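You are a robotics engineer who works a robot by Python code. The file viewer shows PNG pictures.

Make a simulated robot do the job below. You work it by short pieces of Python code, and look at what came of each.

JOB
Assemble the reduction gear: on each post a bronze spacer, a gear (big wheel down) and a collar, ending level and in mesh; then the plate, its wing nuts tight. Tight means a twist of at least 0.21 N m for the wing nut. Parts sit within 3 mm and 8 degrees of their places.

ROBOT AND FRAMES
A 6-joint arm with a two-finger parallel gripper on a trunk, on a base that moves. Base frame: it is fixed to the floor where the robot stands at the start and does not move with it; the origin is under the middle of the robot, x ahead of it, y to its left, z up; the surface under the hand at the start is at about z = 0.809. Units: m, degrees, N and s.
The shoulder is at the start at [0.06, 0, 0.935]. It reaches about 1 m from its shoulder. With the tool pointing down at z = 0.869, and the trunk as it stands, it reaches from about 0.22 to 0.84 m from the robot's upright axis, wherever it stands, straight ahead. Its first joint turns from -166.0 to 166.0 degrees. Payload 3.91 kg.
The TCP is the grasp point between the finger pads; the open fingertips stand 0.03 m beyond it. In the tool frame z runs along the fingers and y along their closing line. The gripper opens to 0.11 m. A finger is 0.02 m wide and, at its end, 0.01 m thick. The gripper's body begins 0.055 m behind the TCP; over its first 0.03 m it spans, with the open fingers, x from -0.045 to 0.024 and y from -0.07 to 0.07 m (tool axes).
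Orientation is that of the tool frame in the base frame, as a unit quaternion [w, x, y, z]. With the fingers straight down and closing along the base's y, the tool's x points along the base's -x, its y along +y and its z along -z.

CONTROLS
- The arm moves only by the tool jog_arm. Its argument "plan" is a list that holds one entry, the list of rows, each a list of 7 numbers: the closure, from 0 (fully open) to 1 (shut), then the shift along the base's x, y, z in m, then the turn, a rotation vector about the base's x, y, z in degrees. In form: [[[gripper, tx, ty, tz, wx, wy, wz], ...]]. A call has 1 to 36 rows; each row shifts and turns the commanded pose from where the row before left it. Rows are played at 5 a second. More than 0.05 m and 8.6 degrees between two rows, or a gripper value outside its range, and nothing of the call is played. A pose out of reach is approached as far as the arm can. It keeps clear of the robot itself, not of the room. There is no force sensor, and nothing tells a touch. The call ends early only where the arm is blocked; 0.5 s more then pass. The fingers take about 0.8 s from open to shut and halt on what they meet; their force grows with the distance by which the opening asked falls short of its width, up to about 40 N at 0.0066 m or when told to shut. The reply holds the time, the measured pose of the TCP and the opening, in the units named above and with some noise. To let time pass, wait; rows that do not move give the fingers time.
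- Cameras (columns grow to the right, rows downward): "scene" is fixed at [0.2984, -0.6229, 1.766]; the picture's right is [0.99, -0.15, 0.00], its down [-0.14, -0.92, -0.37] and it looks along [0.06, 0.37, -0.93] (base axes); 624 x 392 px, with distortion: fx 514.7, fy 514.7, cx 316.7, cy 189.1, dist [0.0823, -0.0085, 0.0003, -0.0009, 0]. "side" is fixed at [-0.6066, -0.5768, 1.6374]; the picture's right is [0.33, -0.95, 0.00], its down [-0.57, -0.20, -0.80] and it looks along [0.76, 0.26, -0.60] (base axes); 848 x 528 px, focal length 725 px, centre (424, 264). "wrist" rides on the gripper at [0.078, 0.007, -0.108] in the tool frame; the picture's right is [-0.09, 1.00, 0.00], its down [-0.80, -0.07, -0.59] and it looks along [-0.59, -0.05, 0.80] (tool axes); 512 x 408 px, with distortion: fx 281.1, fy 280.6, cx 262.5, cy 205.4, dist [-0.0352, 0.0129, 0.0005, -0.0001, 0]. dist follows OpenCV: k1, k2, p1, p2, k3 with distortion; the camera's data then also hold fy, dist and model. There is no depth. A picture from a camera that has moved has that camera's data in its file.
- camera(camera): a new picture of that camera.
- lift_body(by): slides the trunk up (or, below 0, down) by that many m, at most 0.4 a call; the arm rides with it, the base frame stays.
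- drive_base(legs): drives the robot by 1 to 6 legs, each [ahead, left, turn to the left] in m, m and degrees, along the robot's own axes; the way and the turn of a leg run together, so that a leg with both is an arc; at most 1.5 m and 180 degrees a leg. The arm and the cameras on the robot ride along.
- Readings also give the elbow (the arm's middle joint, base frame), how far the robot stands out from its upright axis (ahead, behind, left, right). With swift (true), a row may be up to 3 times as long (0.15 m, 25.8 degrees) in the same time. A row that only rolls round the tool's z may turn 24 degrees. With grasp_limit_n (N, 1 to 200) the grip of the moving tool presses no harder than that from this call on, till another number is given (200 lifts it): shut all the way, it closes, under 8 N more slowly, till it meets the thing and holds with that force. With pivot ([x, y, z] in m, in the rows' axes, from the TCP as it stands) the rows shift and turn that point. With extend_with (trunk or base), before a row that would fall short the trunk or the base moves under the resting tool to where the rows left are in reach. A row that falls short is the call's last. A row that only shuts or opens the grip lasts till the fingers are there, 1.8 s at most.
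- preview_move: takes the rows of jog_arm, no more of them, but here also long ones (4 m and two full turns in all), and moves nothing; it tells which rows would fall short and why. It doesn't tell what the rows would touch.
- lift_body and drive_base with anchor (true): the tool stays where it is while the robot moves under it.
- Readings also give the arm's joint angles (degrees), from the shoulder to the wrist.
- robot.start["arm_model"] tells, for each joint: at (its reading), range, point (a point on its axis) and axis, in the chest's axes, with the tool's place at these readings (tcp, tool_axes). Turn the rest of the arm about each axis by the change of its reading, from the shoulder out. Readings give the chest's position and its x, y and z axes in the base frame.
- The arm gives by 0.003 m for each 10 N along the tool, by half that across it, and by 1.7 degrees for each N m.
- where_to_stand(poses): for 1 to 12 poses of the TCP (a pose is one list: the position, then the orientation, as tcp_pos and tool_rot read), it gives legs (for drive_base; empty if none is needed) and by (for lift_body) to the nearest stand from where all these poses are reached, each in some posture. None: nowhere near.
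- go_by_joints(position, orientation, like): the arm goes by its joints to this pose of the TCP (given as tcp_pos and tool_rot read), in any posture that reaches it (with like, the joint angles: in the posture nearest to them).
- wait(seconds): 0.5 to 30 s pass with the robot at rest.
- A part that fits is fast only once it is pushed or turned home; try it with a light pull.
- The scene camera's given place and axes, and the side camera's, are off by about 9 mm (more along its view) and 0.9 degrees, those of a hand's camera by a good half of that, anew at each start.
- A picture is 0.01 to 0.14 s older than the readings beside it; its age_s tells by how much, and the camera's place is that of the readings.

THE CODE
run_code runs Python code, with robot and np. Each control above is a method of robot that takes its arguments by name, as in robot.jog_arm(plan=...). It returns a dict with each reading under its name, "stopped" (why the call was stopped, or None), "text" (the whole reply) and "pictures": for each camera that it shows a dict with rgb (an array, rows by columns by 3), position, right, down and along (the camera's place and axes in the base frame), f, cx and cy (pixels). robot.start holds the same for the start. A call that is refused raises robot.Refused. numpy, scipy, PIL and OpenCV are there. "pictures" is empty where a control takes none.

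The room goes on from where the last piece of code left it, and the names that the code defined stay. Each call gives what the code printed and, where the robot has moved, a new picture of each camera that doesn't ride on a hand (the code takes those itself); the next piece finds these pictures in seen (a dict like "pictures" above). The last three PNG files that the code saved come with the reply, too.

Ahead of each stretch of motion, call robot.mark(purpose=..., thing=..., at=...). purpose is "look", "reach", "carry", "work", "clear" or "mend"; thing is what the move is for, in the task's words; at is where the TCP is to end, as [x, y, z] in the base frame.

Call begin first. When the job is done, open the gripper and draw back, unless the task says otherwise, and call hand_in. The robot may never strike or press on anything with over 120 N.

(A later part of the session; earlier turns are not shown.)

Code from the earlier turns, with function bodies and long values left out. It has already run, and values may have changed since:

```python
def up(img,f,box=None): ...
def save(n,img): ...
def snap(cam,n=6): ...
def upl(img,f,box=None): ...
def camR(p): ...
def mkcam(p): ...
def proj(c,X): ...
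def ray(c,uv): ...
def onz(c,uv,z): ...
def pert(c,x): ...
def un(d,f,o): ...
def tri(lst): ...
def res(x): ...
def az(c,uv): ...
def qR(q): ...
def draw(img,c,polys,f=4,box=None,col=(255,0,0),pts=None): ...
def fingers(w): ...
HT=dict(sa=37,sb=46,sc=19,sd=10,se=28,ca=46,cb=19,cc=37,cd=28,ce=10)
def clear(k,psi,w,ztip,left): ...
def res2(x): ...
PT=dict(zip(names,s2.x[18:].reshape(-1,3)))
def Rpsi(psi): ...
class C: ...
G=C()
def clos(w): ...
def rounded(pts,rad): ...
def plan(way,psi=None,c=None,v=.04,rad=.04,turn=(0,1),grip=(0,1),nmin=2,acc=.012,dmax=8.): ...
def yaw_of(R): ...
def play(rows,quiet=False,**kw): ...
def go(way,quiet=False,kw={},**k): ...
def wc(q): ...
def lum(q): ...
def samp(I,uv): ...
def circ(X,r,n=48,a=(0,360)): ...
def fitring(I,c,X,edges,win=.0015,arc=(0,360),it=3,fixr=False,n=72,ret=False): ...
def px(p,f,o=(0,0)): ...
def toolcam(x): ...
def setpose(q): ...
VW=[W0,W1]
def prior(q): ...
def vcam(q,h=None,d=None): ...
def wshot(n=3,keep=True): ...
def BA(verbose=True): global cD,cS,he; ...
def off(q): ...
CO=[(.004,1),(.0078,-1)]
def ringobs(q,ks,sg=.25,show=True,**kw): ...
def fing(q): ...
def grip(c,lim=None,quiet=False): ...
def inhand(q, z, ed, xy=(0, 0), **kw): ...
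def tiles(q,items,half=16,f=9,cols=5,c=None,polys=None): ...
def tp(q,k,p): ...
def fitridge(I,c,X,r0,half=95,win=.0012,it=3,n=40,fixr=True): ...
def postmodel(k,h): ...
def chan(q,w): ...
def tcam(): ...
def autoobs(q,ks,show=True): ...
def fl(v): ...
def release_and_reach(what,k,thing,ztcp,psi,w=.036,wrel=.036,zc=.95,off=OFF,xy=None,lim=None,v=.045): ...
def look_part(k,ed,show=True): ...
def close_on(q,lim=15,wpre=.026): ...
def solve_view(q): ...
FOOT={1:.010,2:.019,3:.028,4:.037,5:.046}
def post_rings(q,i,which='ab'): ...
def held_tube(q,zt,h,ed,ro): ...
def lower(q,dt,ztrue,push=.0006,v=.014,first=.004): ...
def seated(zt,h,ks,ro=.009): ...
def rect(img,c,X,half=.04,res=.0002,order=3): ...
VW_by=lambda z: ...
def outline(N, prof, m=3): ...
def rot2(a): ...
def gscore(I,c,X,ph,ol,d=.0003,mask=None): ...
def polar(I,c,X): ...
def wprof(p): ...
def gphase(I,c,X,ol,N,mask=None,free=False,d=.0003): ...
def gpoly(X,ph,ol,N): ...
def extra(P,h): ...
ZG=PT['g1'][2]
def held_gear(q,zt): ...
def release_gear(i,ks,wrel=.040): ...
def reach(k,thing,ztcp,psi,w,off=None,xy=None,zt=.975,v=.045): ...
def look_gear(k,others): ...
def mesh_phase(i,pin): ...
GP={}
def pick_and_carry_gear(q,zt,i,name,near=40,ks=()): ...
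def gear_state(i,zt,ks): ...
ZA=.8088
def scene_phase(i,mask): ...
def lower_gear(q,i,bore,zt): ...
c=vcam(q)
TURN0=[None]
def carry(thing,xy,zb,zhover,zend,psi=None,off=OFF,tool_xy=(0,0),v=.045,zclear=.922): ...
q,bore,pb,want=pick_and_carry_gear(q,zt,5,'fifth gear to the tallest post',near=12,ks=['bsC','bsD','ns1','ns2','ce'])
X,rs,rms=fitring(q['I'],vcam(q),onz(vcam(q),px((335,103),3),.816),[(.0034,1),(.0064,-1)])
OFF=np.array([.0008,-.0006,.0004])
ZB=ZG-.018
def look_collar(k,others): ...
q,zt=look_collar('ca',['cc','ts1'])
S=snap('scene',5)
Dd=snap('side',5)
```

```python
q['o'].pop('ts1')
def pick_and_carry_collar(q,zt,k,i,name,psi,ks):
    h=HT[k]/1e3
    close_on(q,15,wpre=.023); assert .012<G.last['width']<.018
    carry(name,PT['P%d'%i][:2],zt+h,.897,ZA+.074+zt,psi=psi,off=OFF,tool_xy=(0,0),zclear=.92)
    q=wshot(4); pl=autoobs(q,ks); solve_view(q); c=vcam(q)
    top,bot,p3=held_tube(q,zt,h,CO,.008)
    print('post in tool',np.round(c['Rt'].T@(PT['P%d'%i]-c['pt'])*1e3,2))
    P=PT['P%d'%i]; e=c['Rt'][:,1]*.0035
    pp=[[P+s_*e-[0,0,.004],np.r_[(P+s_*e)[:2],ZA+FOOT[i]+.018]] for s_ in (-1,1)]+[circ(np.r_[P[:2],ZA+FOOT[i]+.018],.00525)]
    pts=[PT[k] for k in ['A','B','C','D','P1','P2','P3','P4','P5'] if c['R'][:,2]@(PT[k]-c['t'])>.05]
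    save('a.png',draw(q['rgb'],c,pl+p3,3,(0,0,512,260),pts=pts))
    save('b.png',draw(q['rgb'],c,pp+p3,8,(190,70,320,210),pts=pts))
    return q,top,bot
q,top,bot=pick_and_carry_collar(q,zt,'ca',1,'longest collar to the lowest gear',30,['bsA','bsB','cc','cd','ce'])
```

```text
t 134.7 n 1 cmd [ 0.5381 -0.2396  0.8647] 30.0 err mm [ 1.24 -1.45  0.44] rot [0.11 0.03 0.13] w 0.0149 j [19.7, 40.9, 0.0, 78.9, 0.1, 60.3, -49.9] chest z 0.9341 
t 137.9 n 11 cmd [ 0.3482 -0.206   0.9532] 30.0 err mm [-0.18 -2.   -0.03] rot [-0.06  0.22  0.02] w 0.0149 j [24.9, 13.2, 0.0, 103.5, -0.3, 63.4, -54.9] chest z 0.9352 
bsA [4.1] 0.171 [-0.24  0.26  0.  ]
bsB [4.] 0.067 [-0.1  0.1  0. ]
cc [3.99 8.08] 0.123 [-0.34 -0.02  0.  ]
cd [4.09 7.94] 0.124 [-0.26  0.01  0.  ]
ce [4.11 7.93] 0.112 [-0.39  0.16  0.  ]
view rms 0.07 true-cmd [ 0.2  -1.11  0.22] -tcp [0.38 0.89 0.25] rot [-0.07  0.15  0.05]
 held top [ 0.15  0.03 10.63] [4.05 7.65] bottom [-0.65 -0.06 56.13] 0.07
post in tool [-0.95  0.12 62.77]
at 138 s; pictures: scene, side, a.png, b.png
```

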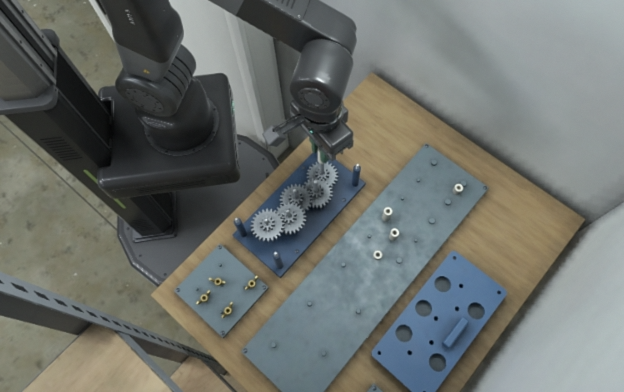

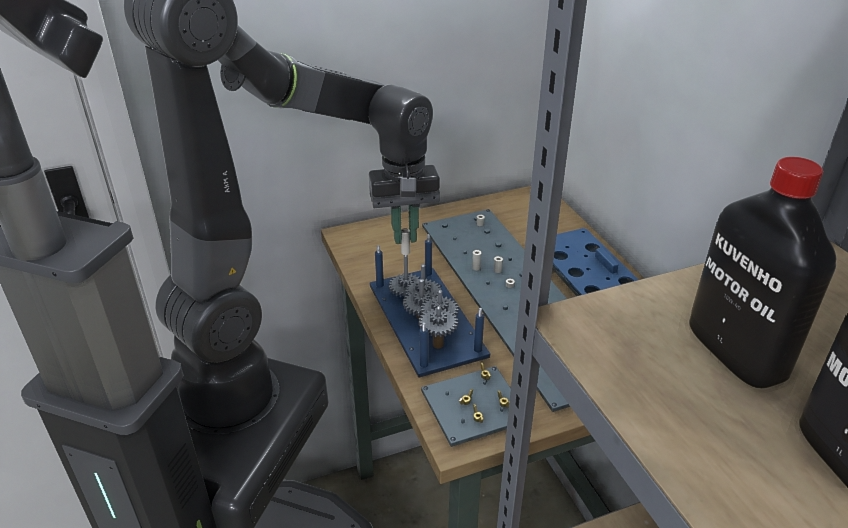

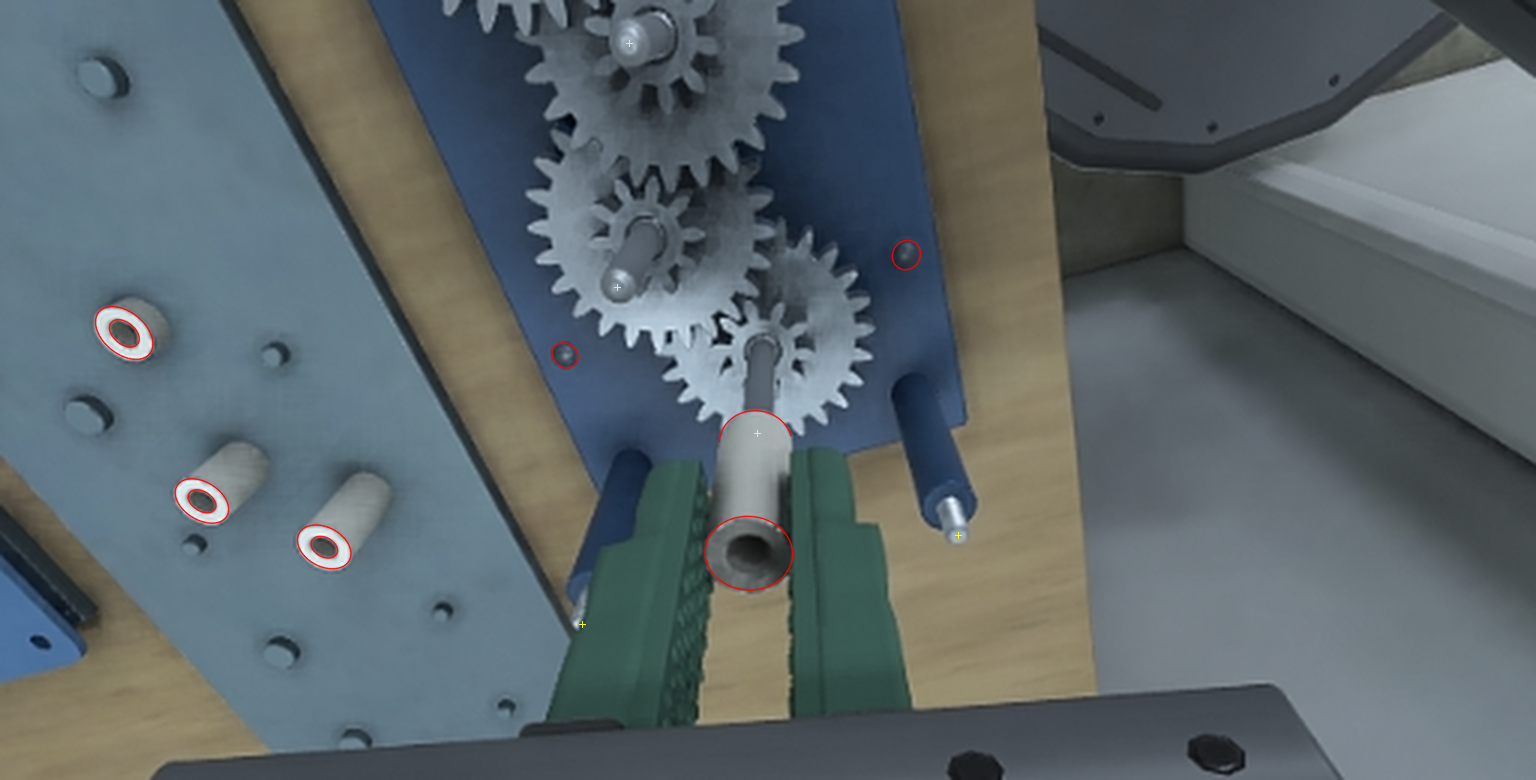

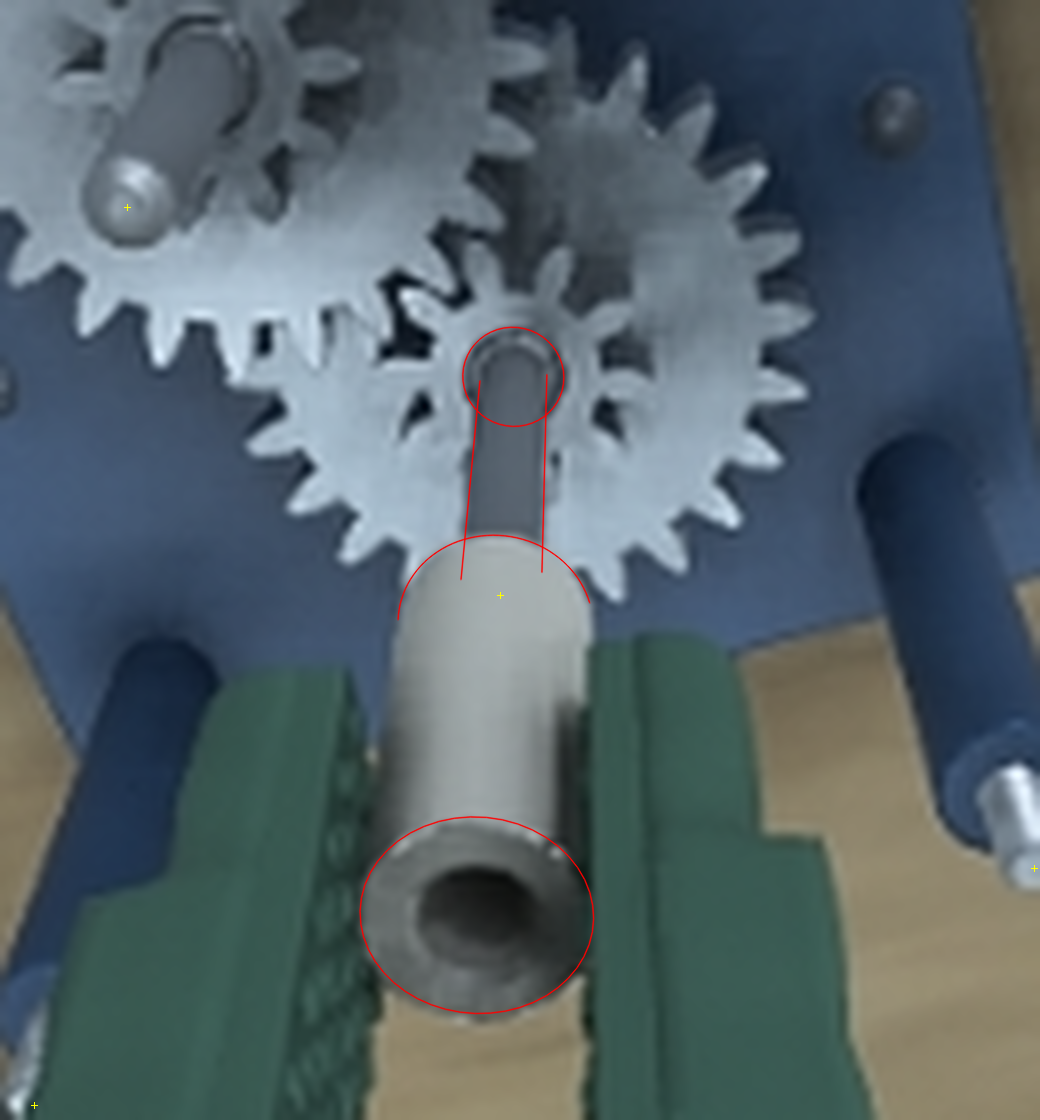

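```python
def lower_collar(q,i,part,zt,h,ks):
    c=vcam(q); dt=c['Rt'].T@(PT['P%d'%i]-c['pt'])-part; d=c['Rt']@np.r_[dt[:2],0]; print('corr',np.round(dt[:2]*1e3,2))
    oz=.5*.0005+.5*(c['pt'][2]-G.p[2]); z=ZA+.074+zt-oz-.0006; L=G.p[2]-z
    steps=[.002,.003,.004,.005]; rest=L-.014-.005
    if rest>.002: n=int(np.ceil(rest/.010)); steps+=[rest/n]*n+[.0035,.0015]
    else: steps+=[(L-.014)*.7,(L-.014)*.3]
    rows=[[G.c,0.,0.,-float(s_),0,0,0] for s_ in steps]; rows[0][1:3]=[float(d[0]),float(d[1])]
    play(rows)
    q=wshot(3,False); pl=autoobs(q,ks,False); solve_view(q); c=vcam(q)
    top,bot,p3=held_tube(q,zt,h,CO,.008); hh=(c['pt'][2]-zt-ZA-.074)*1e3; print('collar top above level mm %.2f'%hh,'post in tool',np.round(c['Rt'].T@(PT['P%d'%i]-c['pt'])*1e3,2))
    save('a.png',draw(q['rgb'],c,pl+p3,3,(0,0,512,260),pts=[PT[k] for k in ['A','B','C','D','P1','P2','P3','P4','P5'] if c['R'][:,2]@(PT[k]-c['t'])>.04]))
    return q,hh
q,hh=lower_collar(q,1,bot*.7+top*.3,zt,.046,['bsA','bsB','cc','cd'])
```

```text
corr [-0.54  0.15]
t 140.6 n 11 cmd [ 0.3486 -0.2056  0.8925] 30.0 err mm [ 0.33 -1.6   2.14] rot [ 0.17 -0.19  0.02] w 0.0149 j [25.1, 19.0, 0.0, 108.4, 0.1, 52.4, -55.2] chest z 0.9353 
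view rms 0.07 true-cmd [ 0.34 -0.97  1.55] -tcp [ 0.01  0.63 -0.58] rot [ 0.13 -0.11 -0.01]
 held top [-0.08  0.03 10.63] [4.65 7.77] bottom [-0.44  0.01 56.13] 0.05
collar top above level mm 0.59 post in tool [-0.04 -0.07  3.34]
at 141 s; pictures: scene, side, a.png
```

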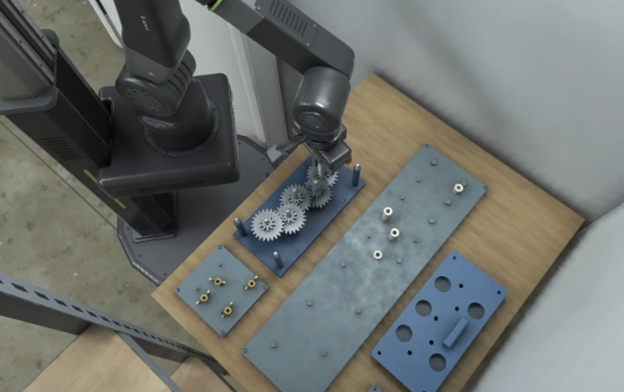

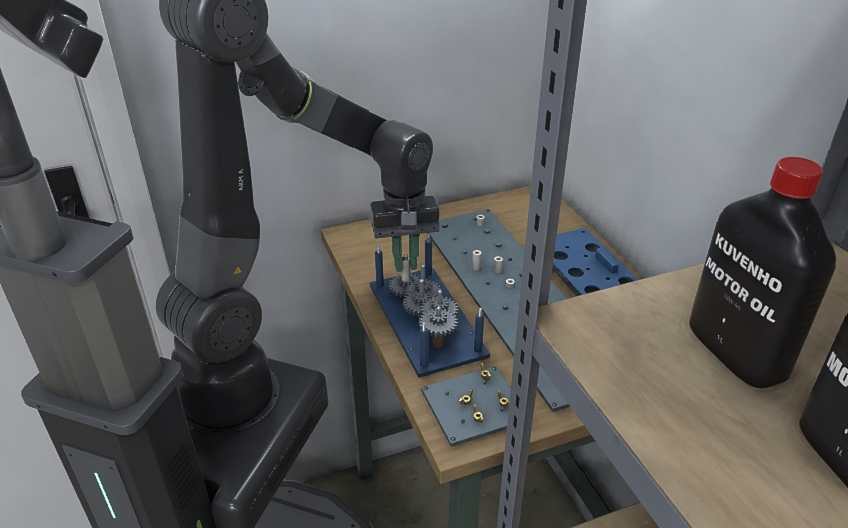

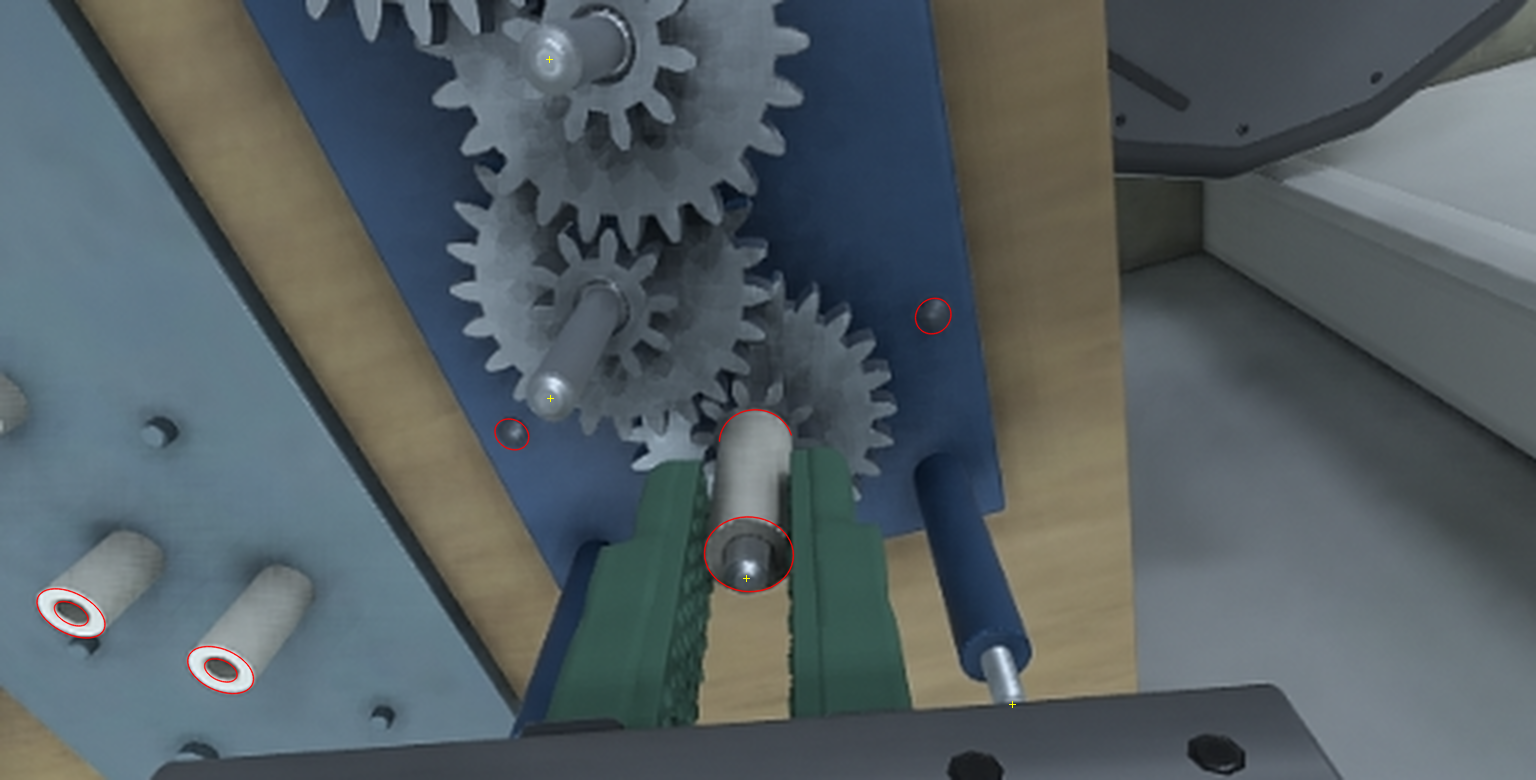

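```python
def let_go(thing,w=.032):
    robot.mark(purpose='clear',thing=thing,at=fl([*G.p[:2],.95])); grip(clos(w),quiet=True)
print([(p,round(clear('cc',p,.032,18,['cc','cd','ce','cb']),1)) for p in range(40,80,5)])
let_go('longest collar')
reach('cc','37 mm collar',ZB+.037+.011,62,.032,zt=.962)
q,zt=look_collar('cc',['ce','cd'])
```

```text
[(40, np.float64(5.1)), (45, np.float64(6.6)), (50, np.float64(8.4)), (55, np.float64(10.5)), (60, np.float64(12.7)), (65, np.float64(14.8)), (70, np.float64(16.6)), (75, np.float64(18.2))]
t 143.9 n 11 cmd [ 0.4593 -0.3069  0.8557] 62.0 err mm [ 0.37 -1.54 -0.16] rot [-0.02  0.26 -0.15] w 0.0323 j [30.1, 38.5, 0.0, 85.4, -0.2, 56.2, -91.9] chest z 0.9352 
cc in tool mm [-1.59 -0.57 11.  ] r [4.88 7.85] 0.081 vs map [0.7  0.94 0.  ]
view rms 0.22 true-cmd [ 0.17 -0.98 -1.1 ] -tcp [-0.2   0.55 -0.95] rot [-0.01  0.19 -0.11]
t [-0.86 -0.44  9.87] top above tray 0.03662230971668046
at 144 s; pictures: scene, side, a.png
```

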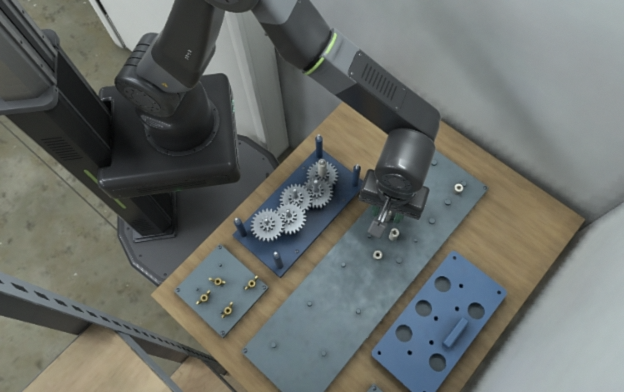

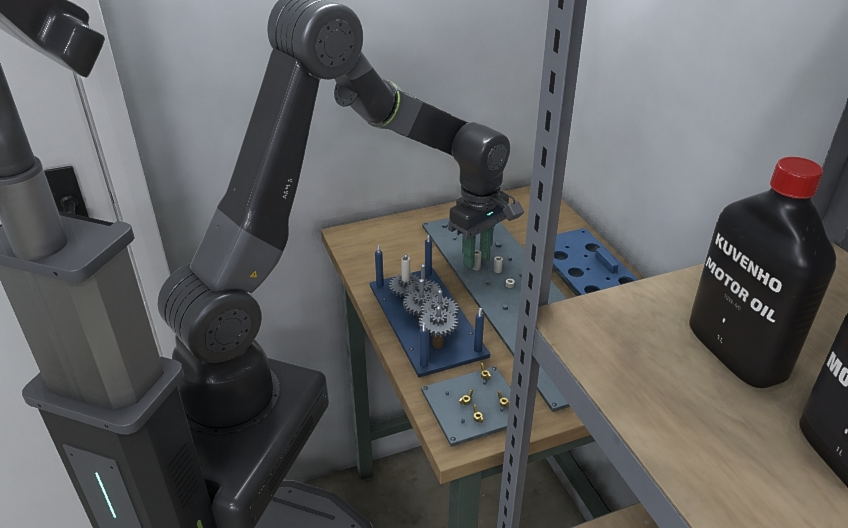

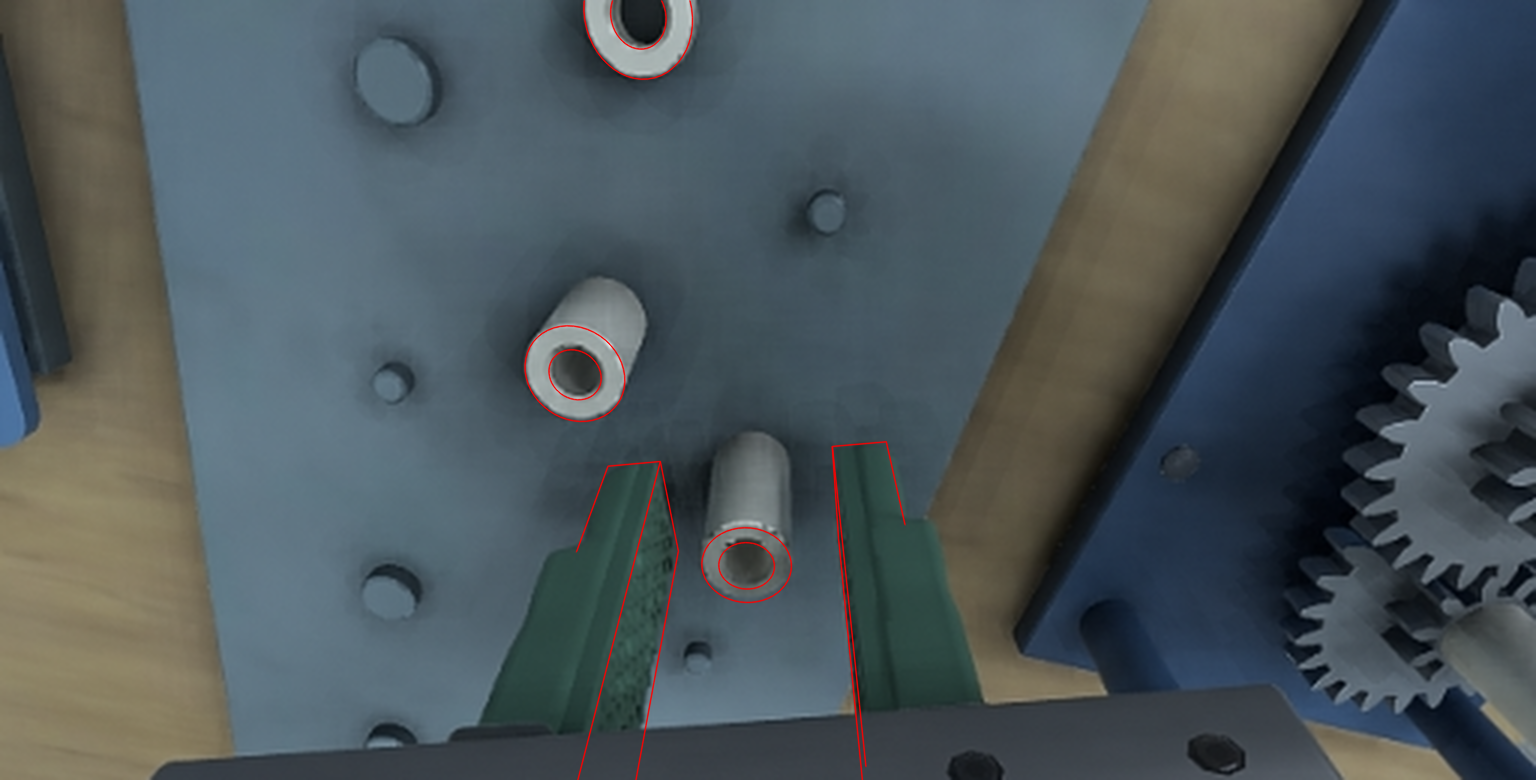

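```python
q['o']['cc']=(px((747,563),3),.6); q['o']['bsB']=(px((1180,463),3),.4); solve_view(q); c=vcam(q)
q['t']=c['Rt'].T@(onz(c,q['o']['cc'][0],ZB+.037)-c['pt']); zt=c['pt'][2]-ZB-.037; print(q['t'],zt)
q,top,bot=pick_and_carry_collar(q,zt,'cc',2,'37 mm collar to the second gear',50,['bsA','bsB','cd','ce'])
```

```text
view rms 0.41 true-cmd [ 0.22 -0.97 -0.99] -tcp [-0.16  0.56 -0.83] rot [-0.03  0.18 -0.14]
[-0.0011 -0.0003  0.0096] 0.009612688507695845
t 146.3 n 2 cmd [ 0.4601 -0.3061  0.8557] 62.0 err mm [-0.22 -0.43  0.14] rot [ 0.06 -0.1  -0.15] w 0.0153 j [30.2, 38.4, 0.0, 85.3, 0.3, 56.1, -92.2] chest z 0.9352 
t 148.6 n 10 cmd [ 0.3306 -0.2446  0.9432] 50.0 err mm [ 0.56 -2.07 -0.21] rot [0.01 0.26 0.16] w 0.0153 j [31.9, 15.4, 0.0, 102.7, 0.0, 62.1, -82.0] chest z 0.9348 
bsA [4.17] 0.085 [ 0.31 -0.07  0.  ]
bsB [4.06] 0.07 [ 0.48 -0.11  0.  ]
cd [4.03 7.93] 0.113 [ 0.66 -0.28  0.  ]
ce [4.13 8.04] 0.099 [ 0.57 -0.36  0.  ]
view rms 0.02 true-cmd [ 0.45 -0.79  0.4 ] -tcp [-0.11  1.28  0.61] rot [0.09 0.19 0.05]
 held top [0.33 0.04 9.61] [4.79 8.28] bottom [ 0.4  -0.42 46.11] 0.07
post in tool [-0.42 -0.33 52.94]
at 149 s; pictures: scene, side, a.png, b.png
```

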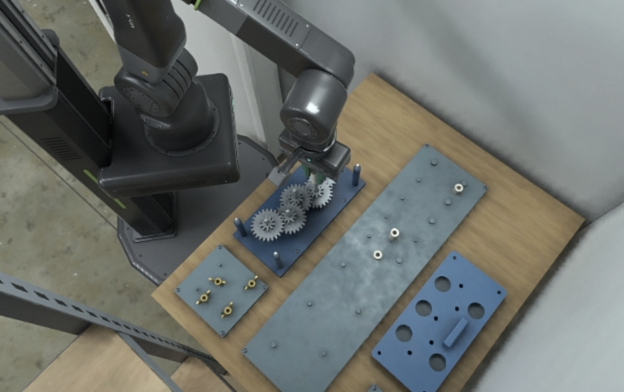

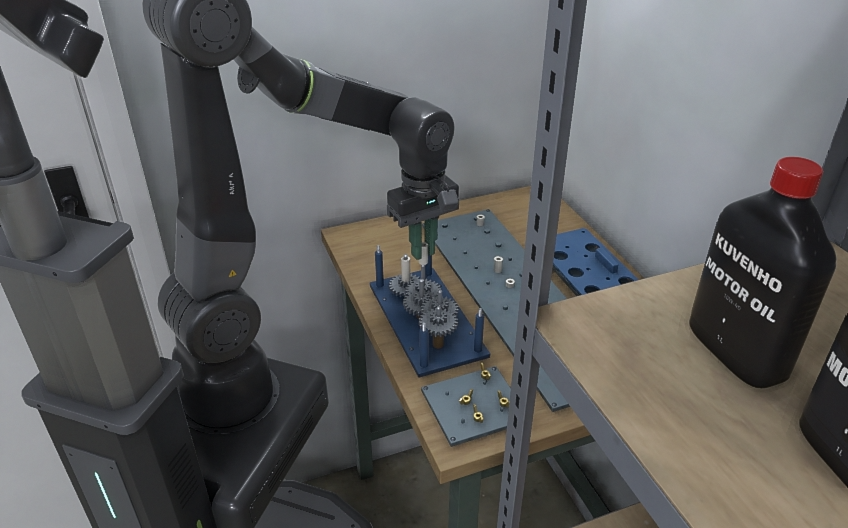

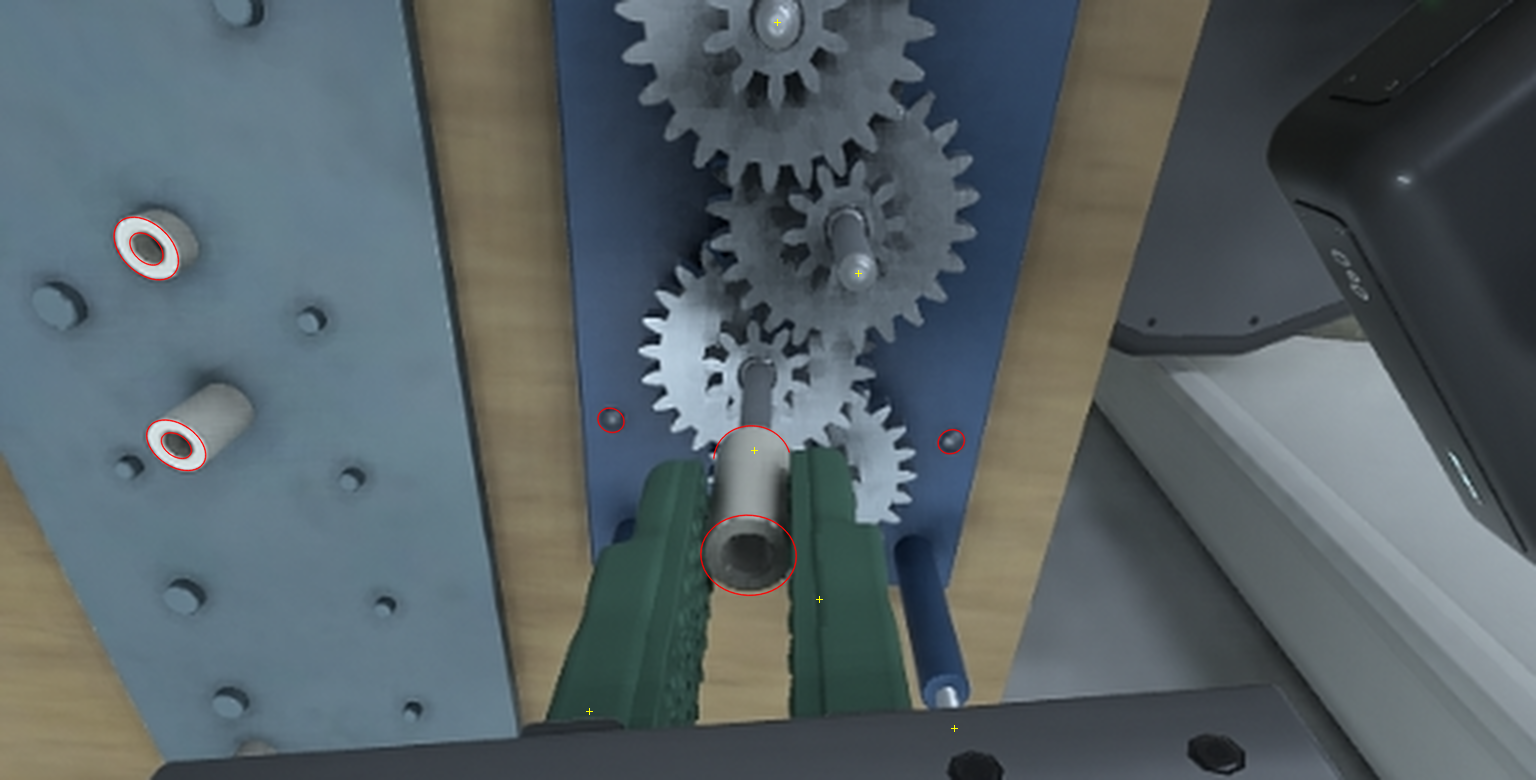

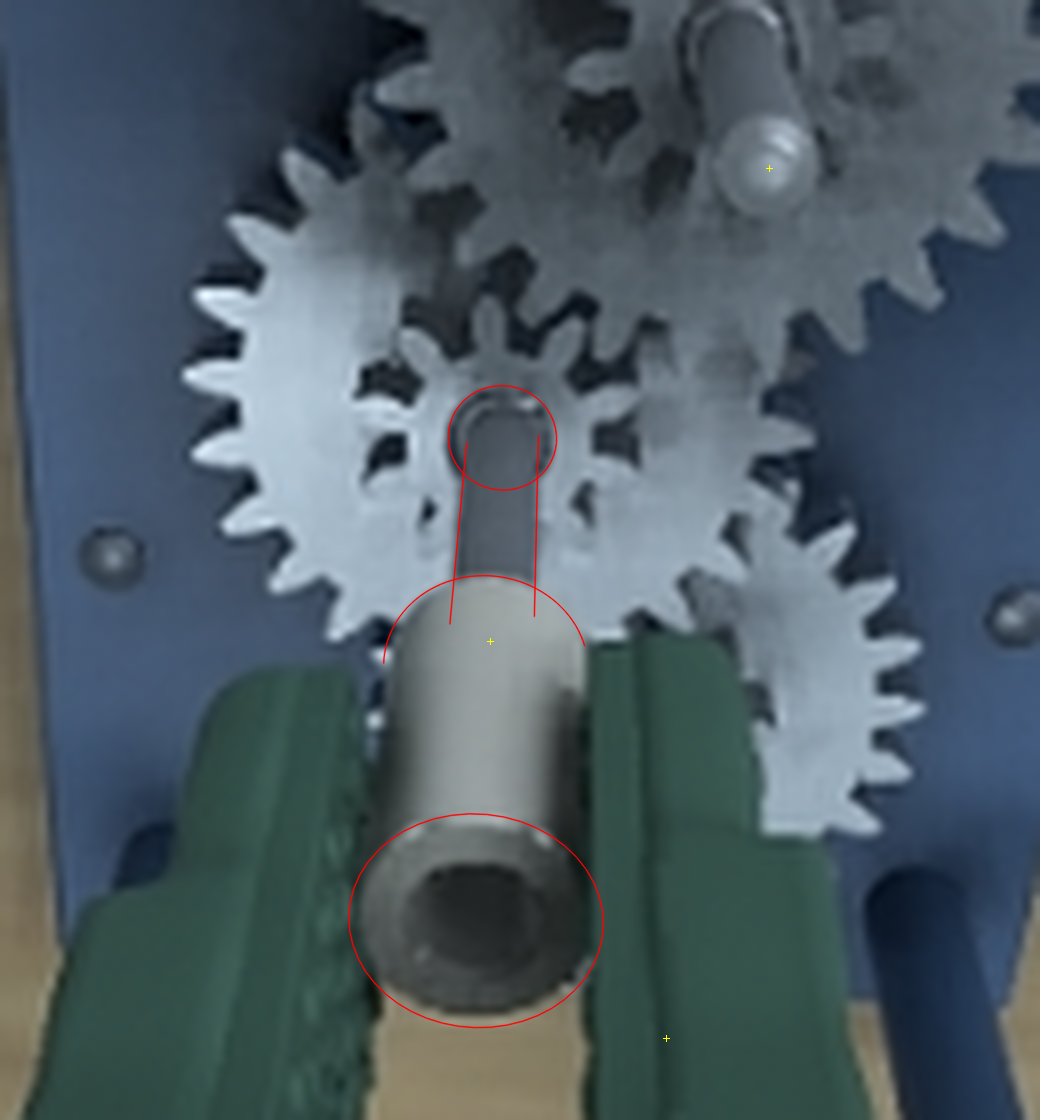

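```python
q,hh=lower_collar(q,2,np.array([.00035,-.0001,0]),zt,.037,['bsA','bsB','ce','cd'])
```

```text
corr [-0.77 -0.23]
t 150.9 n 10 cmd [ 0.3313 -0.2442  0.8914] 50.0 err mm [-0.01 -1.01  1.44] rot [0.36 0.04 0.21] w 0.0153 j [31.9, 20.5, 0.0, 106.6, 0.2, 53.0, -82.2] chest z 0.9349 
view rms 0.02 true-cmd [ 0.54 -0.64  1.62] -tcp [0.55 0.38 0.19] rot [0.22 0.   0.04]
 held top [0.32 0.15 9.61] [5.03 8.23] bottom [ 0.29 -0.02 46.11] 0.04
collar top above level mm 0.57 post in tool [0.58 0.05 2.31]
at 151 s; pictures: scene, side, a.png
```

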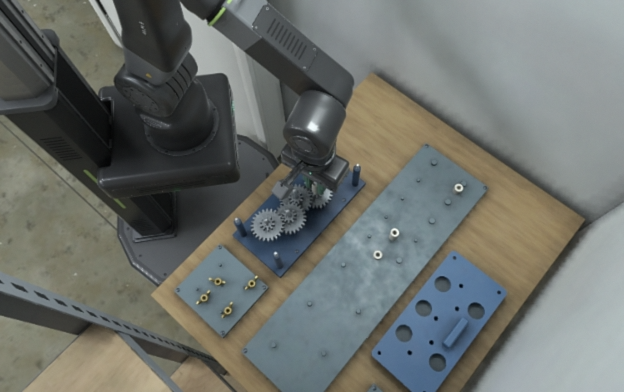

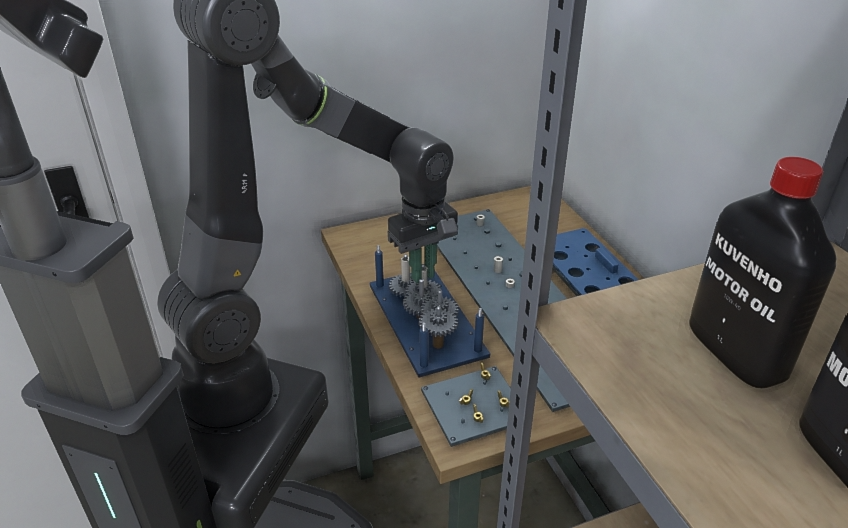

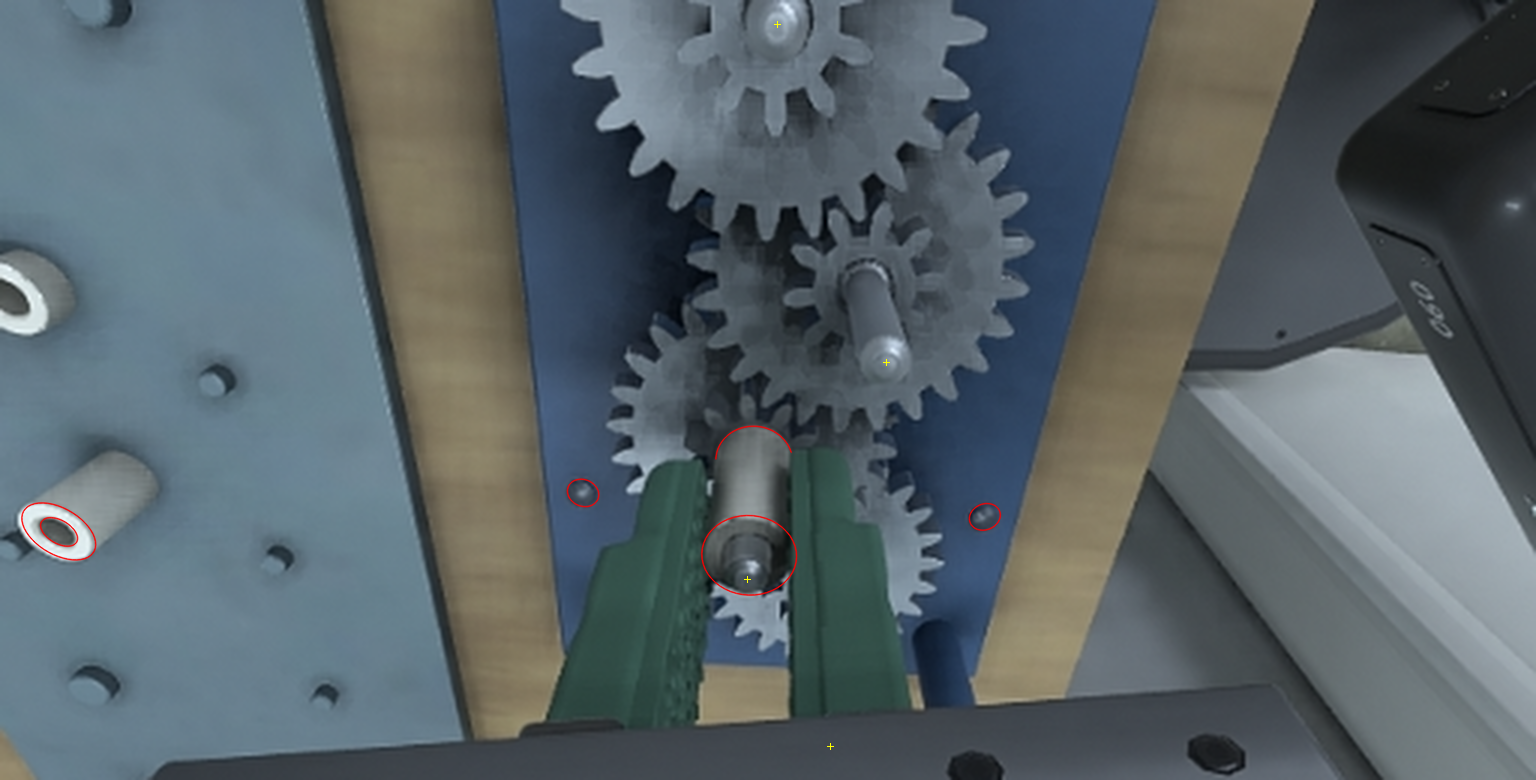

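```python
let_go('37 mm collar')
reach('cd','28 mm collar',ZB+.028+.013,40,.032,zt=.962)
q,zt=look_collar('cd',['ce'])
```

```text
t 154.5 n 11 cmd [ 0.4651 -0.3474  0.8487] 40.0 err mm [ 0.52 -1.5  -1.86] rot [-0.11 -0.04 -0.01] w 0.0321 j [33.6, 42.0, 0.0, 80.2, -0.2, 57.7, -73.5] chest z 0.9339 
cd in tool mm [-0.68 -0.63 12.39] r [4.44 7.95] 0.114 vs map [ 0.57 -0.43  0.  ]
view rms 0.06 true-cmd [ 0.19 -0.37 -1.08] -tcp [-0.33  1.13  0.77] rot [ 0.   -0.   -0.04]
t [-0.37 -0.57 11.9 ] top above tray 0.027615688943579242
at 154 s; pictures: scene, side, a.png
```

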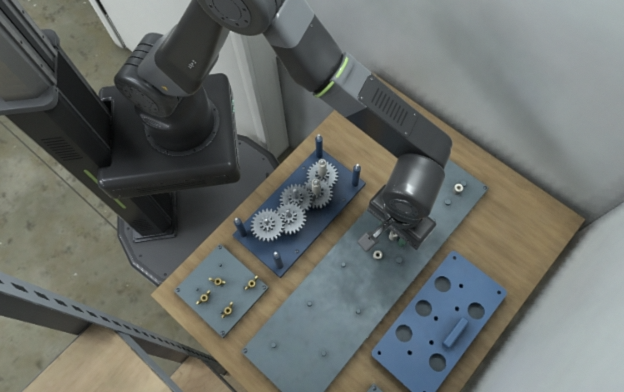

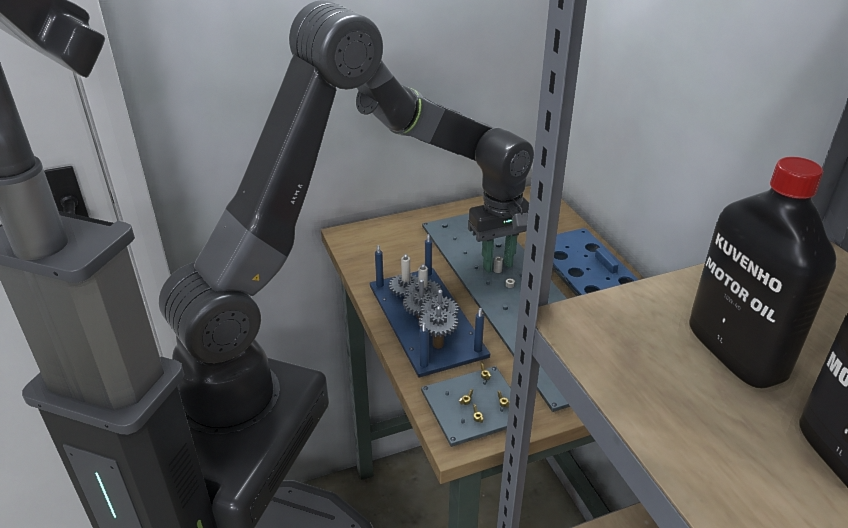

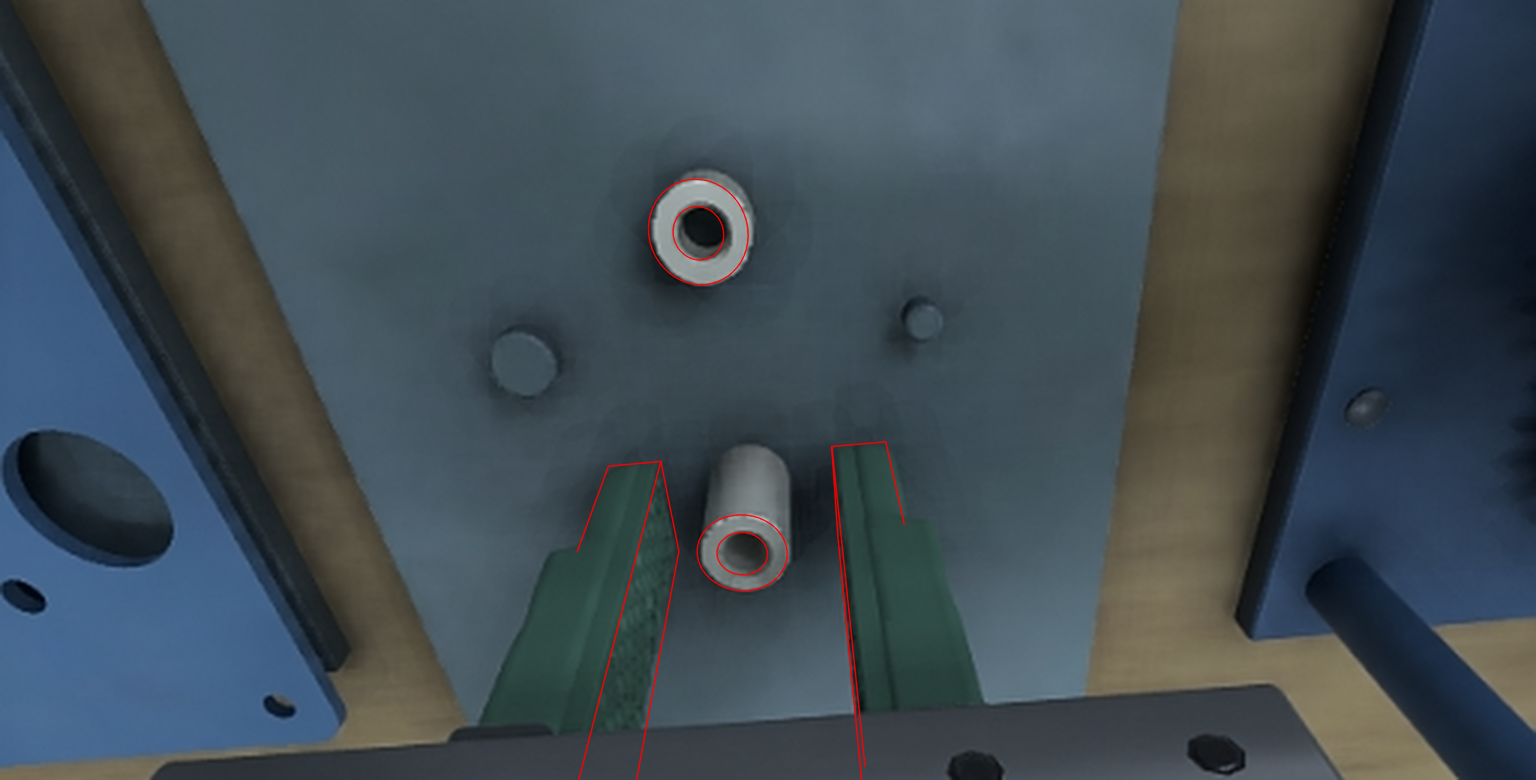

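```python
autoobs(q,['bsB','h1']); X,rs,rms=fitring(q['I'],vcam(q),onz(vcam(q),px((279,706),3),PT['hA'][2]),[(.0034,1)]); print(rs,rms,X-PT['hA']); q['o']['hA']=(proj(vcam(q),X),.4); solve_view(q); c=vcam(q)
q['t']=c['Rt'].T@(onz(c,q['o']['cd'][0],ZB+.028)-c['pt']); zt=c['pt'][2]-ZB-.028; print(q['t'],zt); W11=q
q,top,bot=pick_and_carry_collar(q,zt,'cd',3,'28 mm collar to the third gear',40,['bsA','bsC','bsD','ce'])
```

```text
bsB [4.11] 0.065 [-0.15 -0.3   0.  ]
h1 [4.16] 0.048 [-0.54  0.18  0.  ]
[0.0034] 0.03666183555232651 [-0.0006 -0.      0.    ]
view rms 0.16 true-cmd [ 0.18 -0.36 -0.84] -tcp [-0.33  1.14  1.01] rot [-0.   -0.06 -0.05]
[-0.0003 -0.0006  0.0118] 0.011758694517382897
t 156.7 n 2 cmd [ 0.4657 -0.3476  0.8487] 40.0 err mm [ 0.25 -1.45 -1.56] rot [-0.12  0.32 -0.01] w 0.015 j [33.6, 42.1, 0.0, 80.1, -0.3, 57.9, -73.4] chest z 0.9339 
t 160.1 n 11 cmd [ 0.2897 -0.2559  0.9364] 40.0 err mm [ 1.35 -1.48 -2.16] rot [-0.04  0.11 -0.01] w 0.015 j [37.0, 13.6, 0.0, 106.6, -0.1, 59.9, -76.9] chest z 0.9341 
bsA [4.18] 0.109 [-0.19  0.04  0.  ]
bsC [4.11] 0.091 [-0.24 -0.13  0.  ]
bsD [4.07] 0.063 [-0.47 -0.11  0.  ]
ce [4.12 7.92] 0.136 [-0.17 -0.36  0.  ]
view rms 0.09 true-cmd [ 1.51 -0.22 -0.95] -tcp [0.15 1.26 1.21] rot [ 0.04  0.08 -0.05]
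 held top [ 0.78  0.05 11.76] [4.08 7.76] bottom [ 0.43 -0.77 39.26] 0.1
post in tool [ 0.75  0.1  44.65]
at 160 s; pictures: scene, side, a.png, b.png
```

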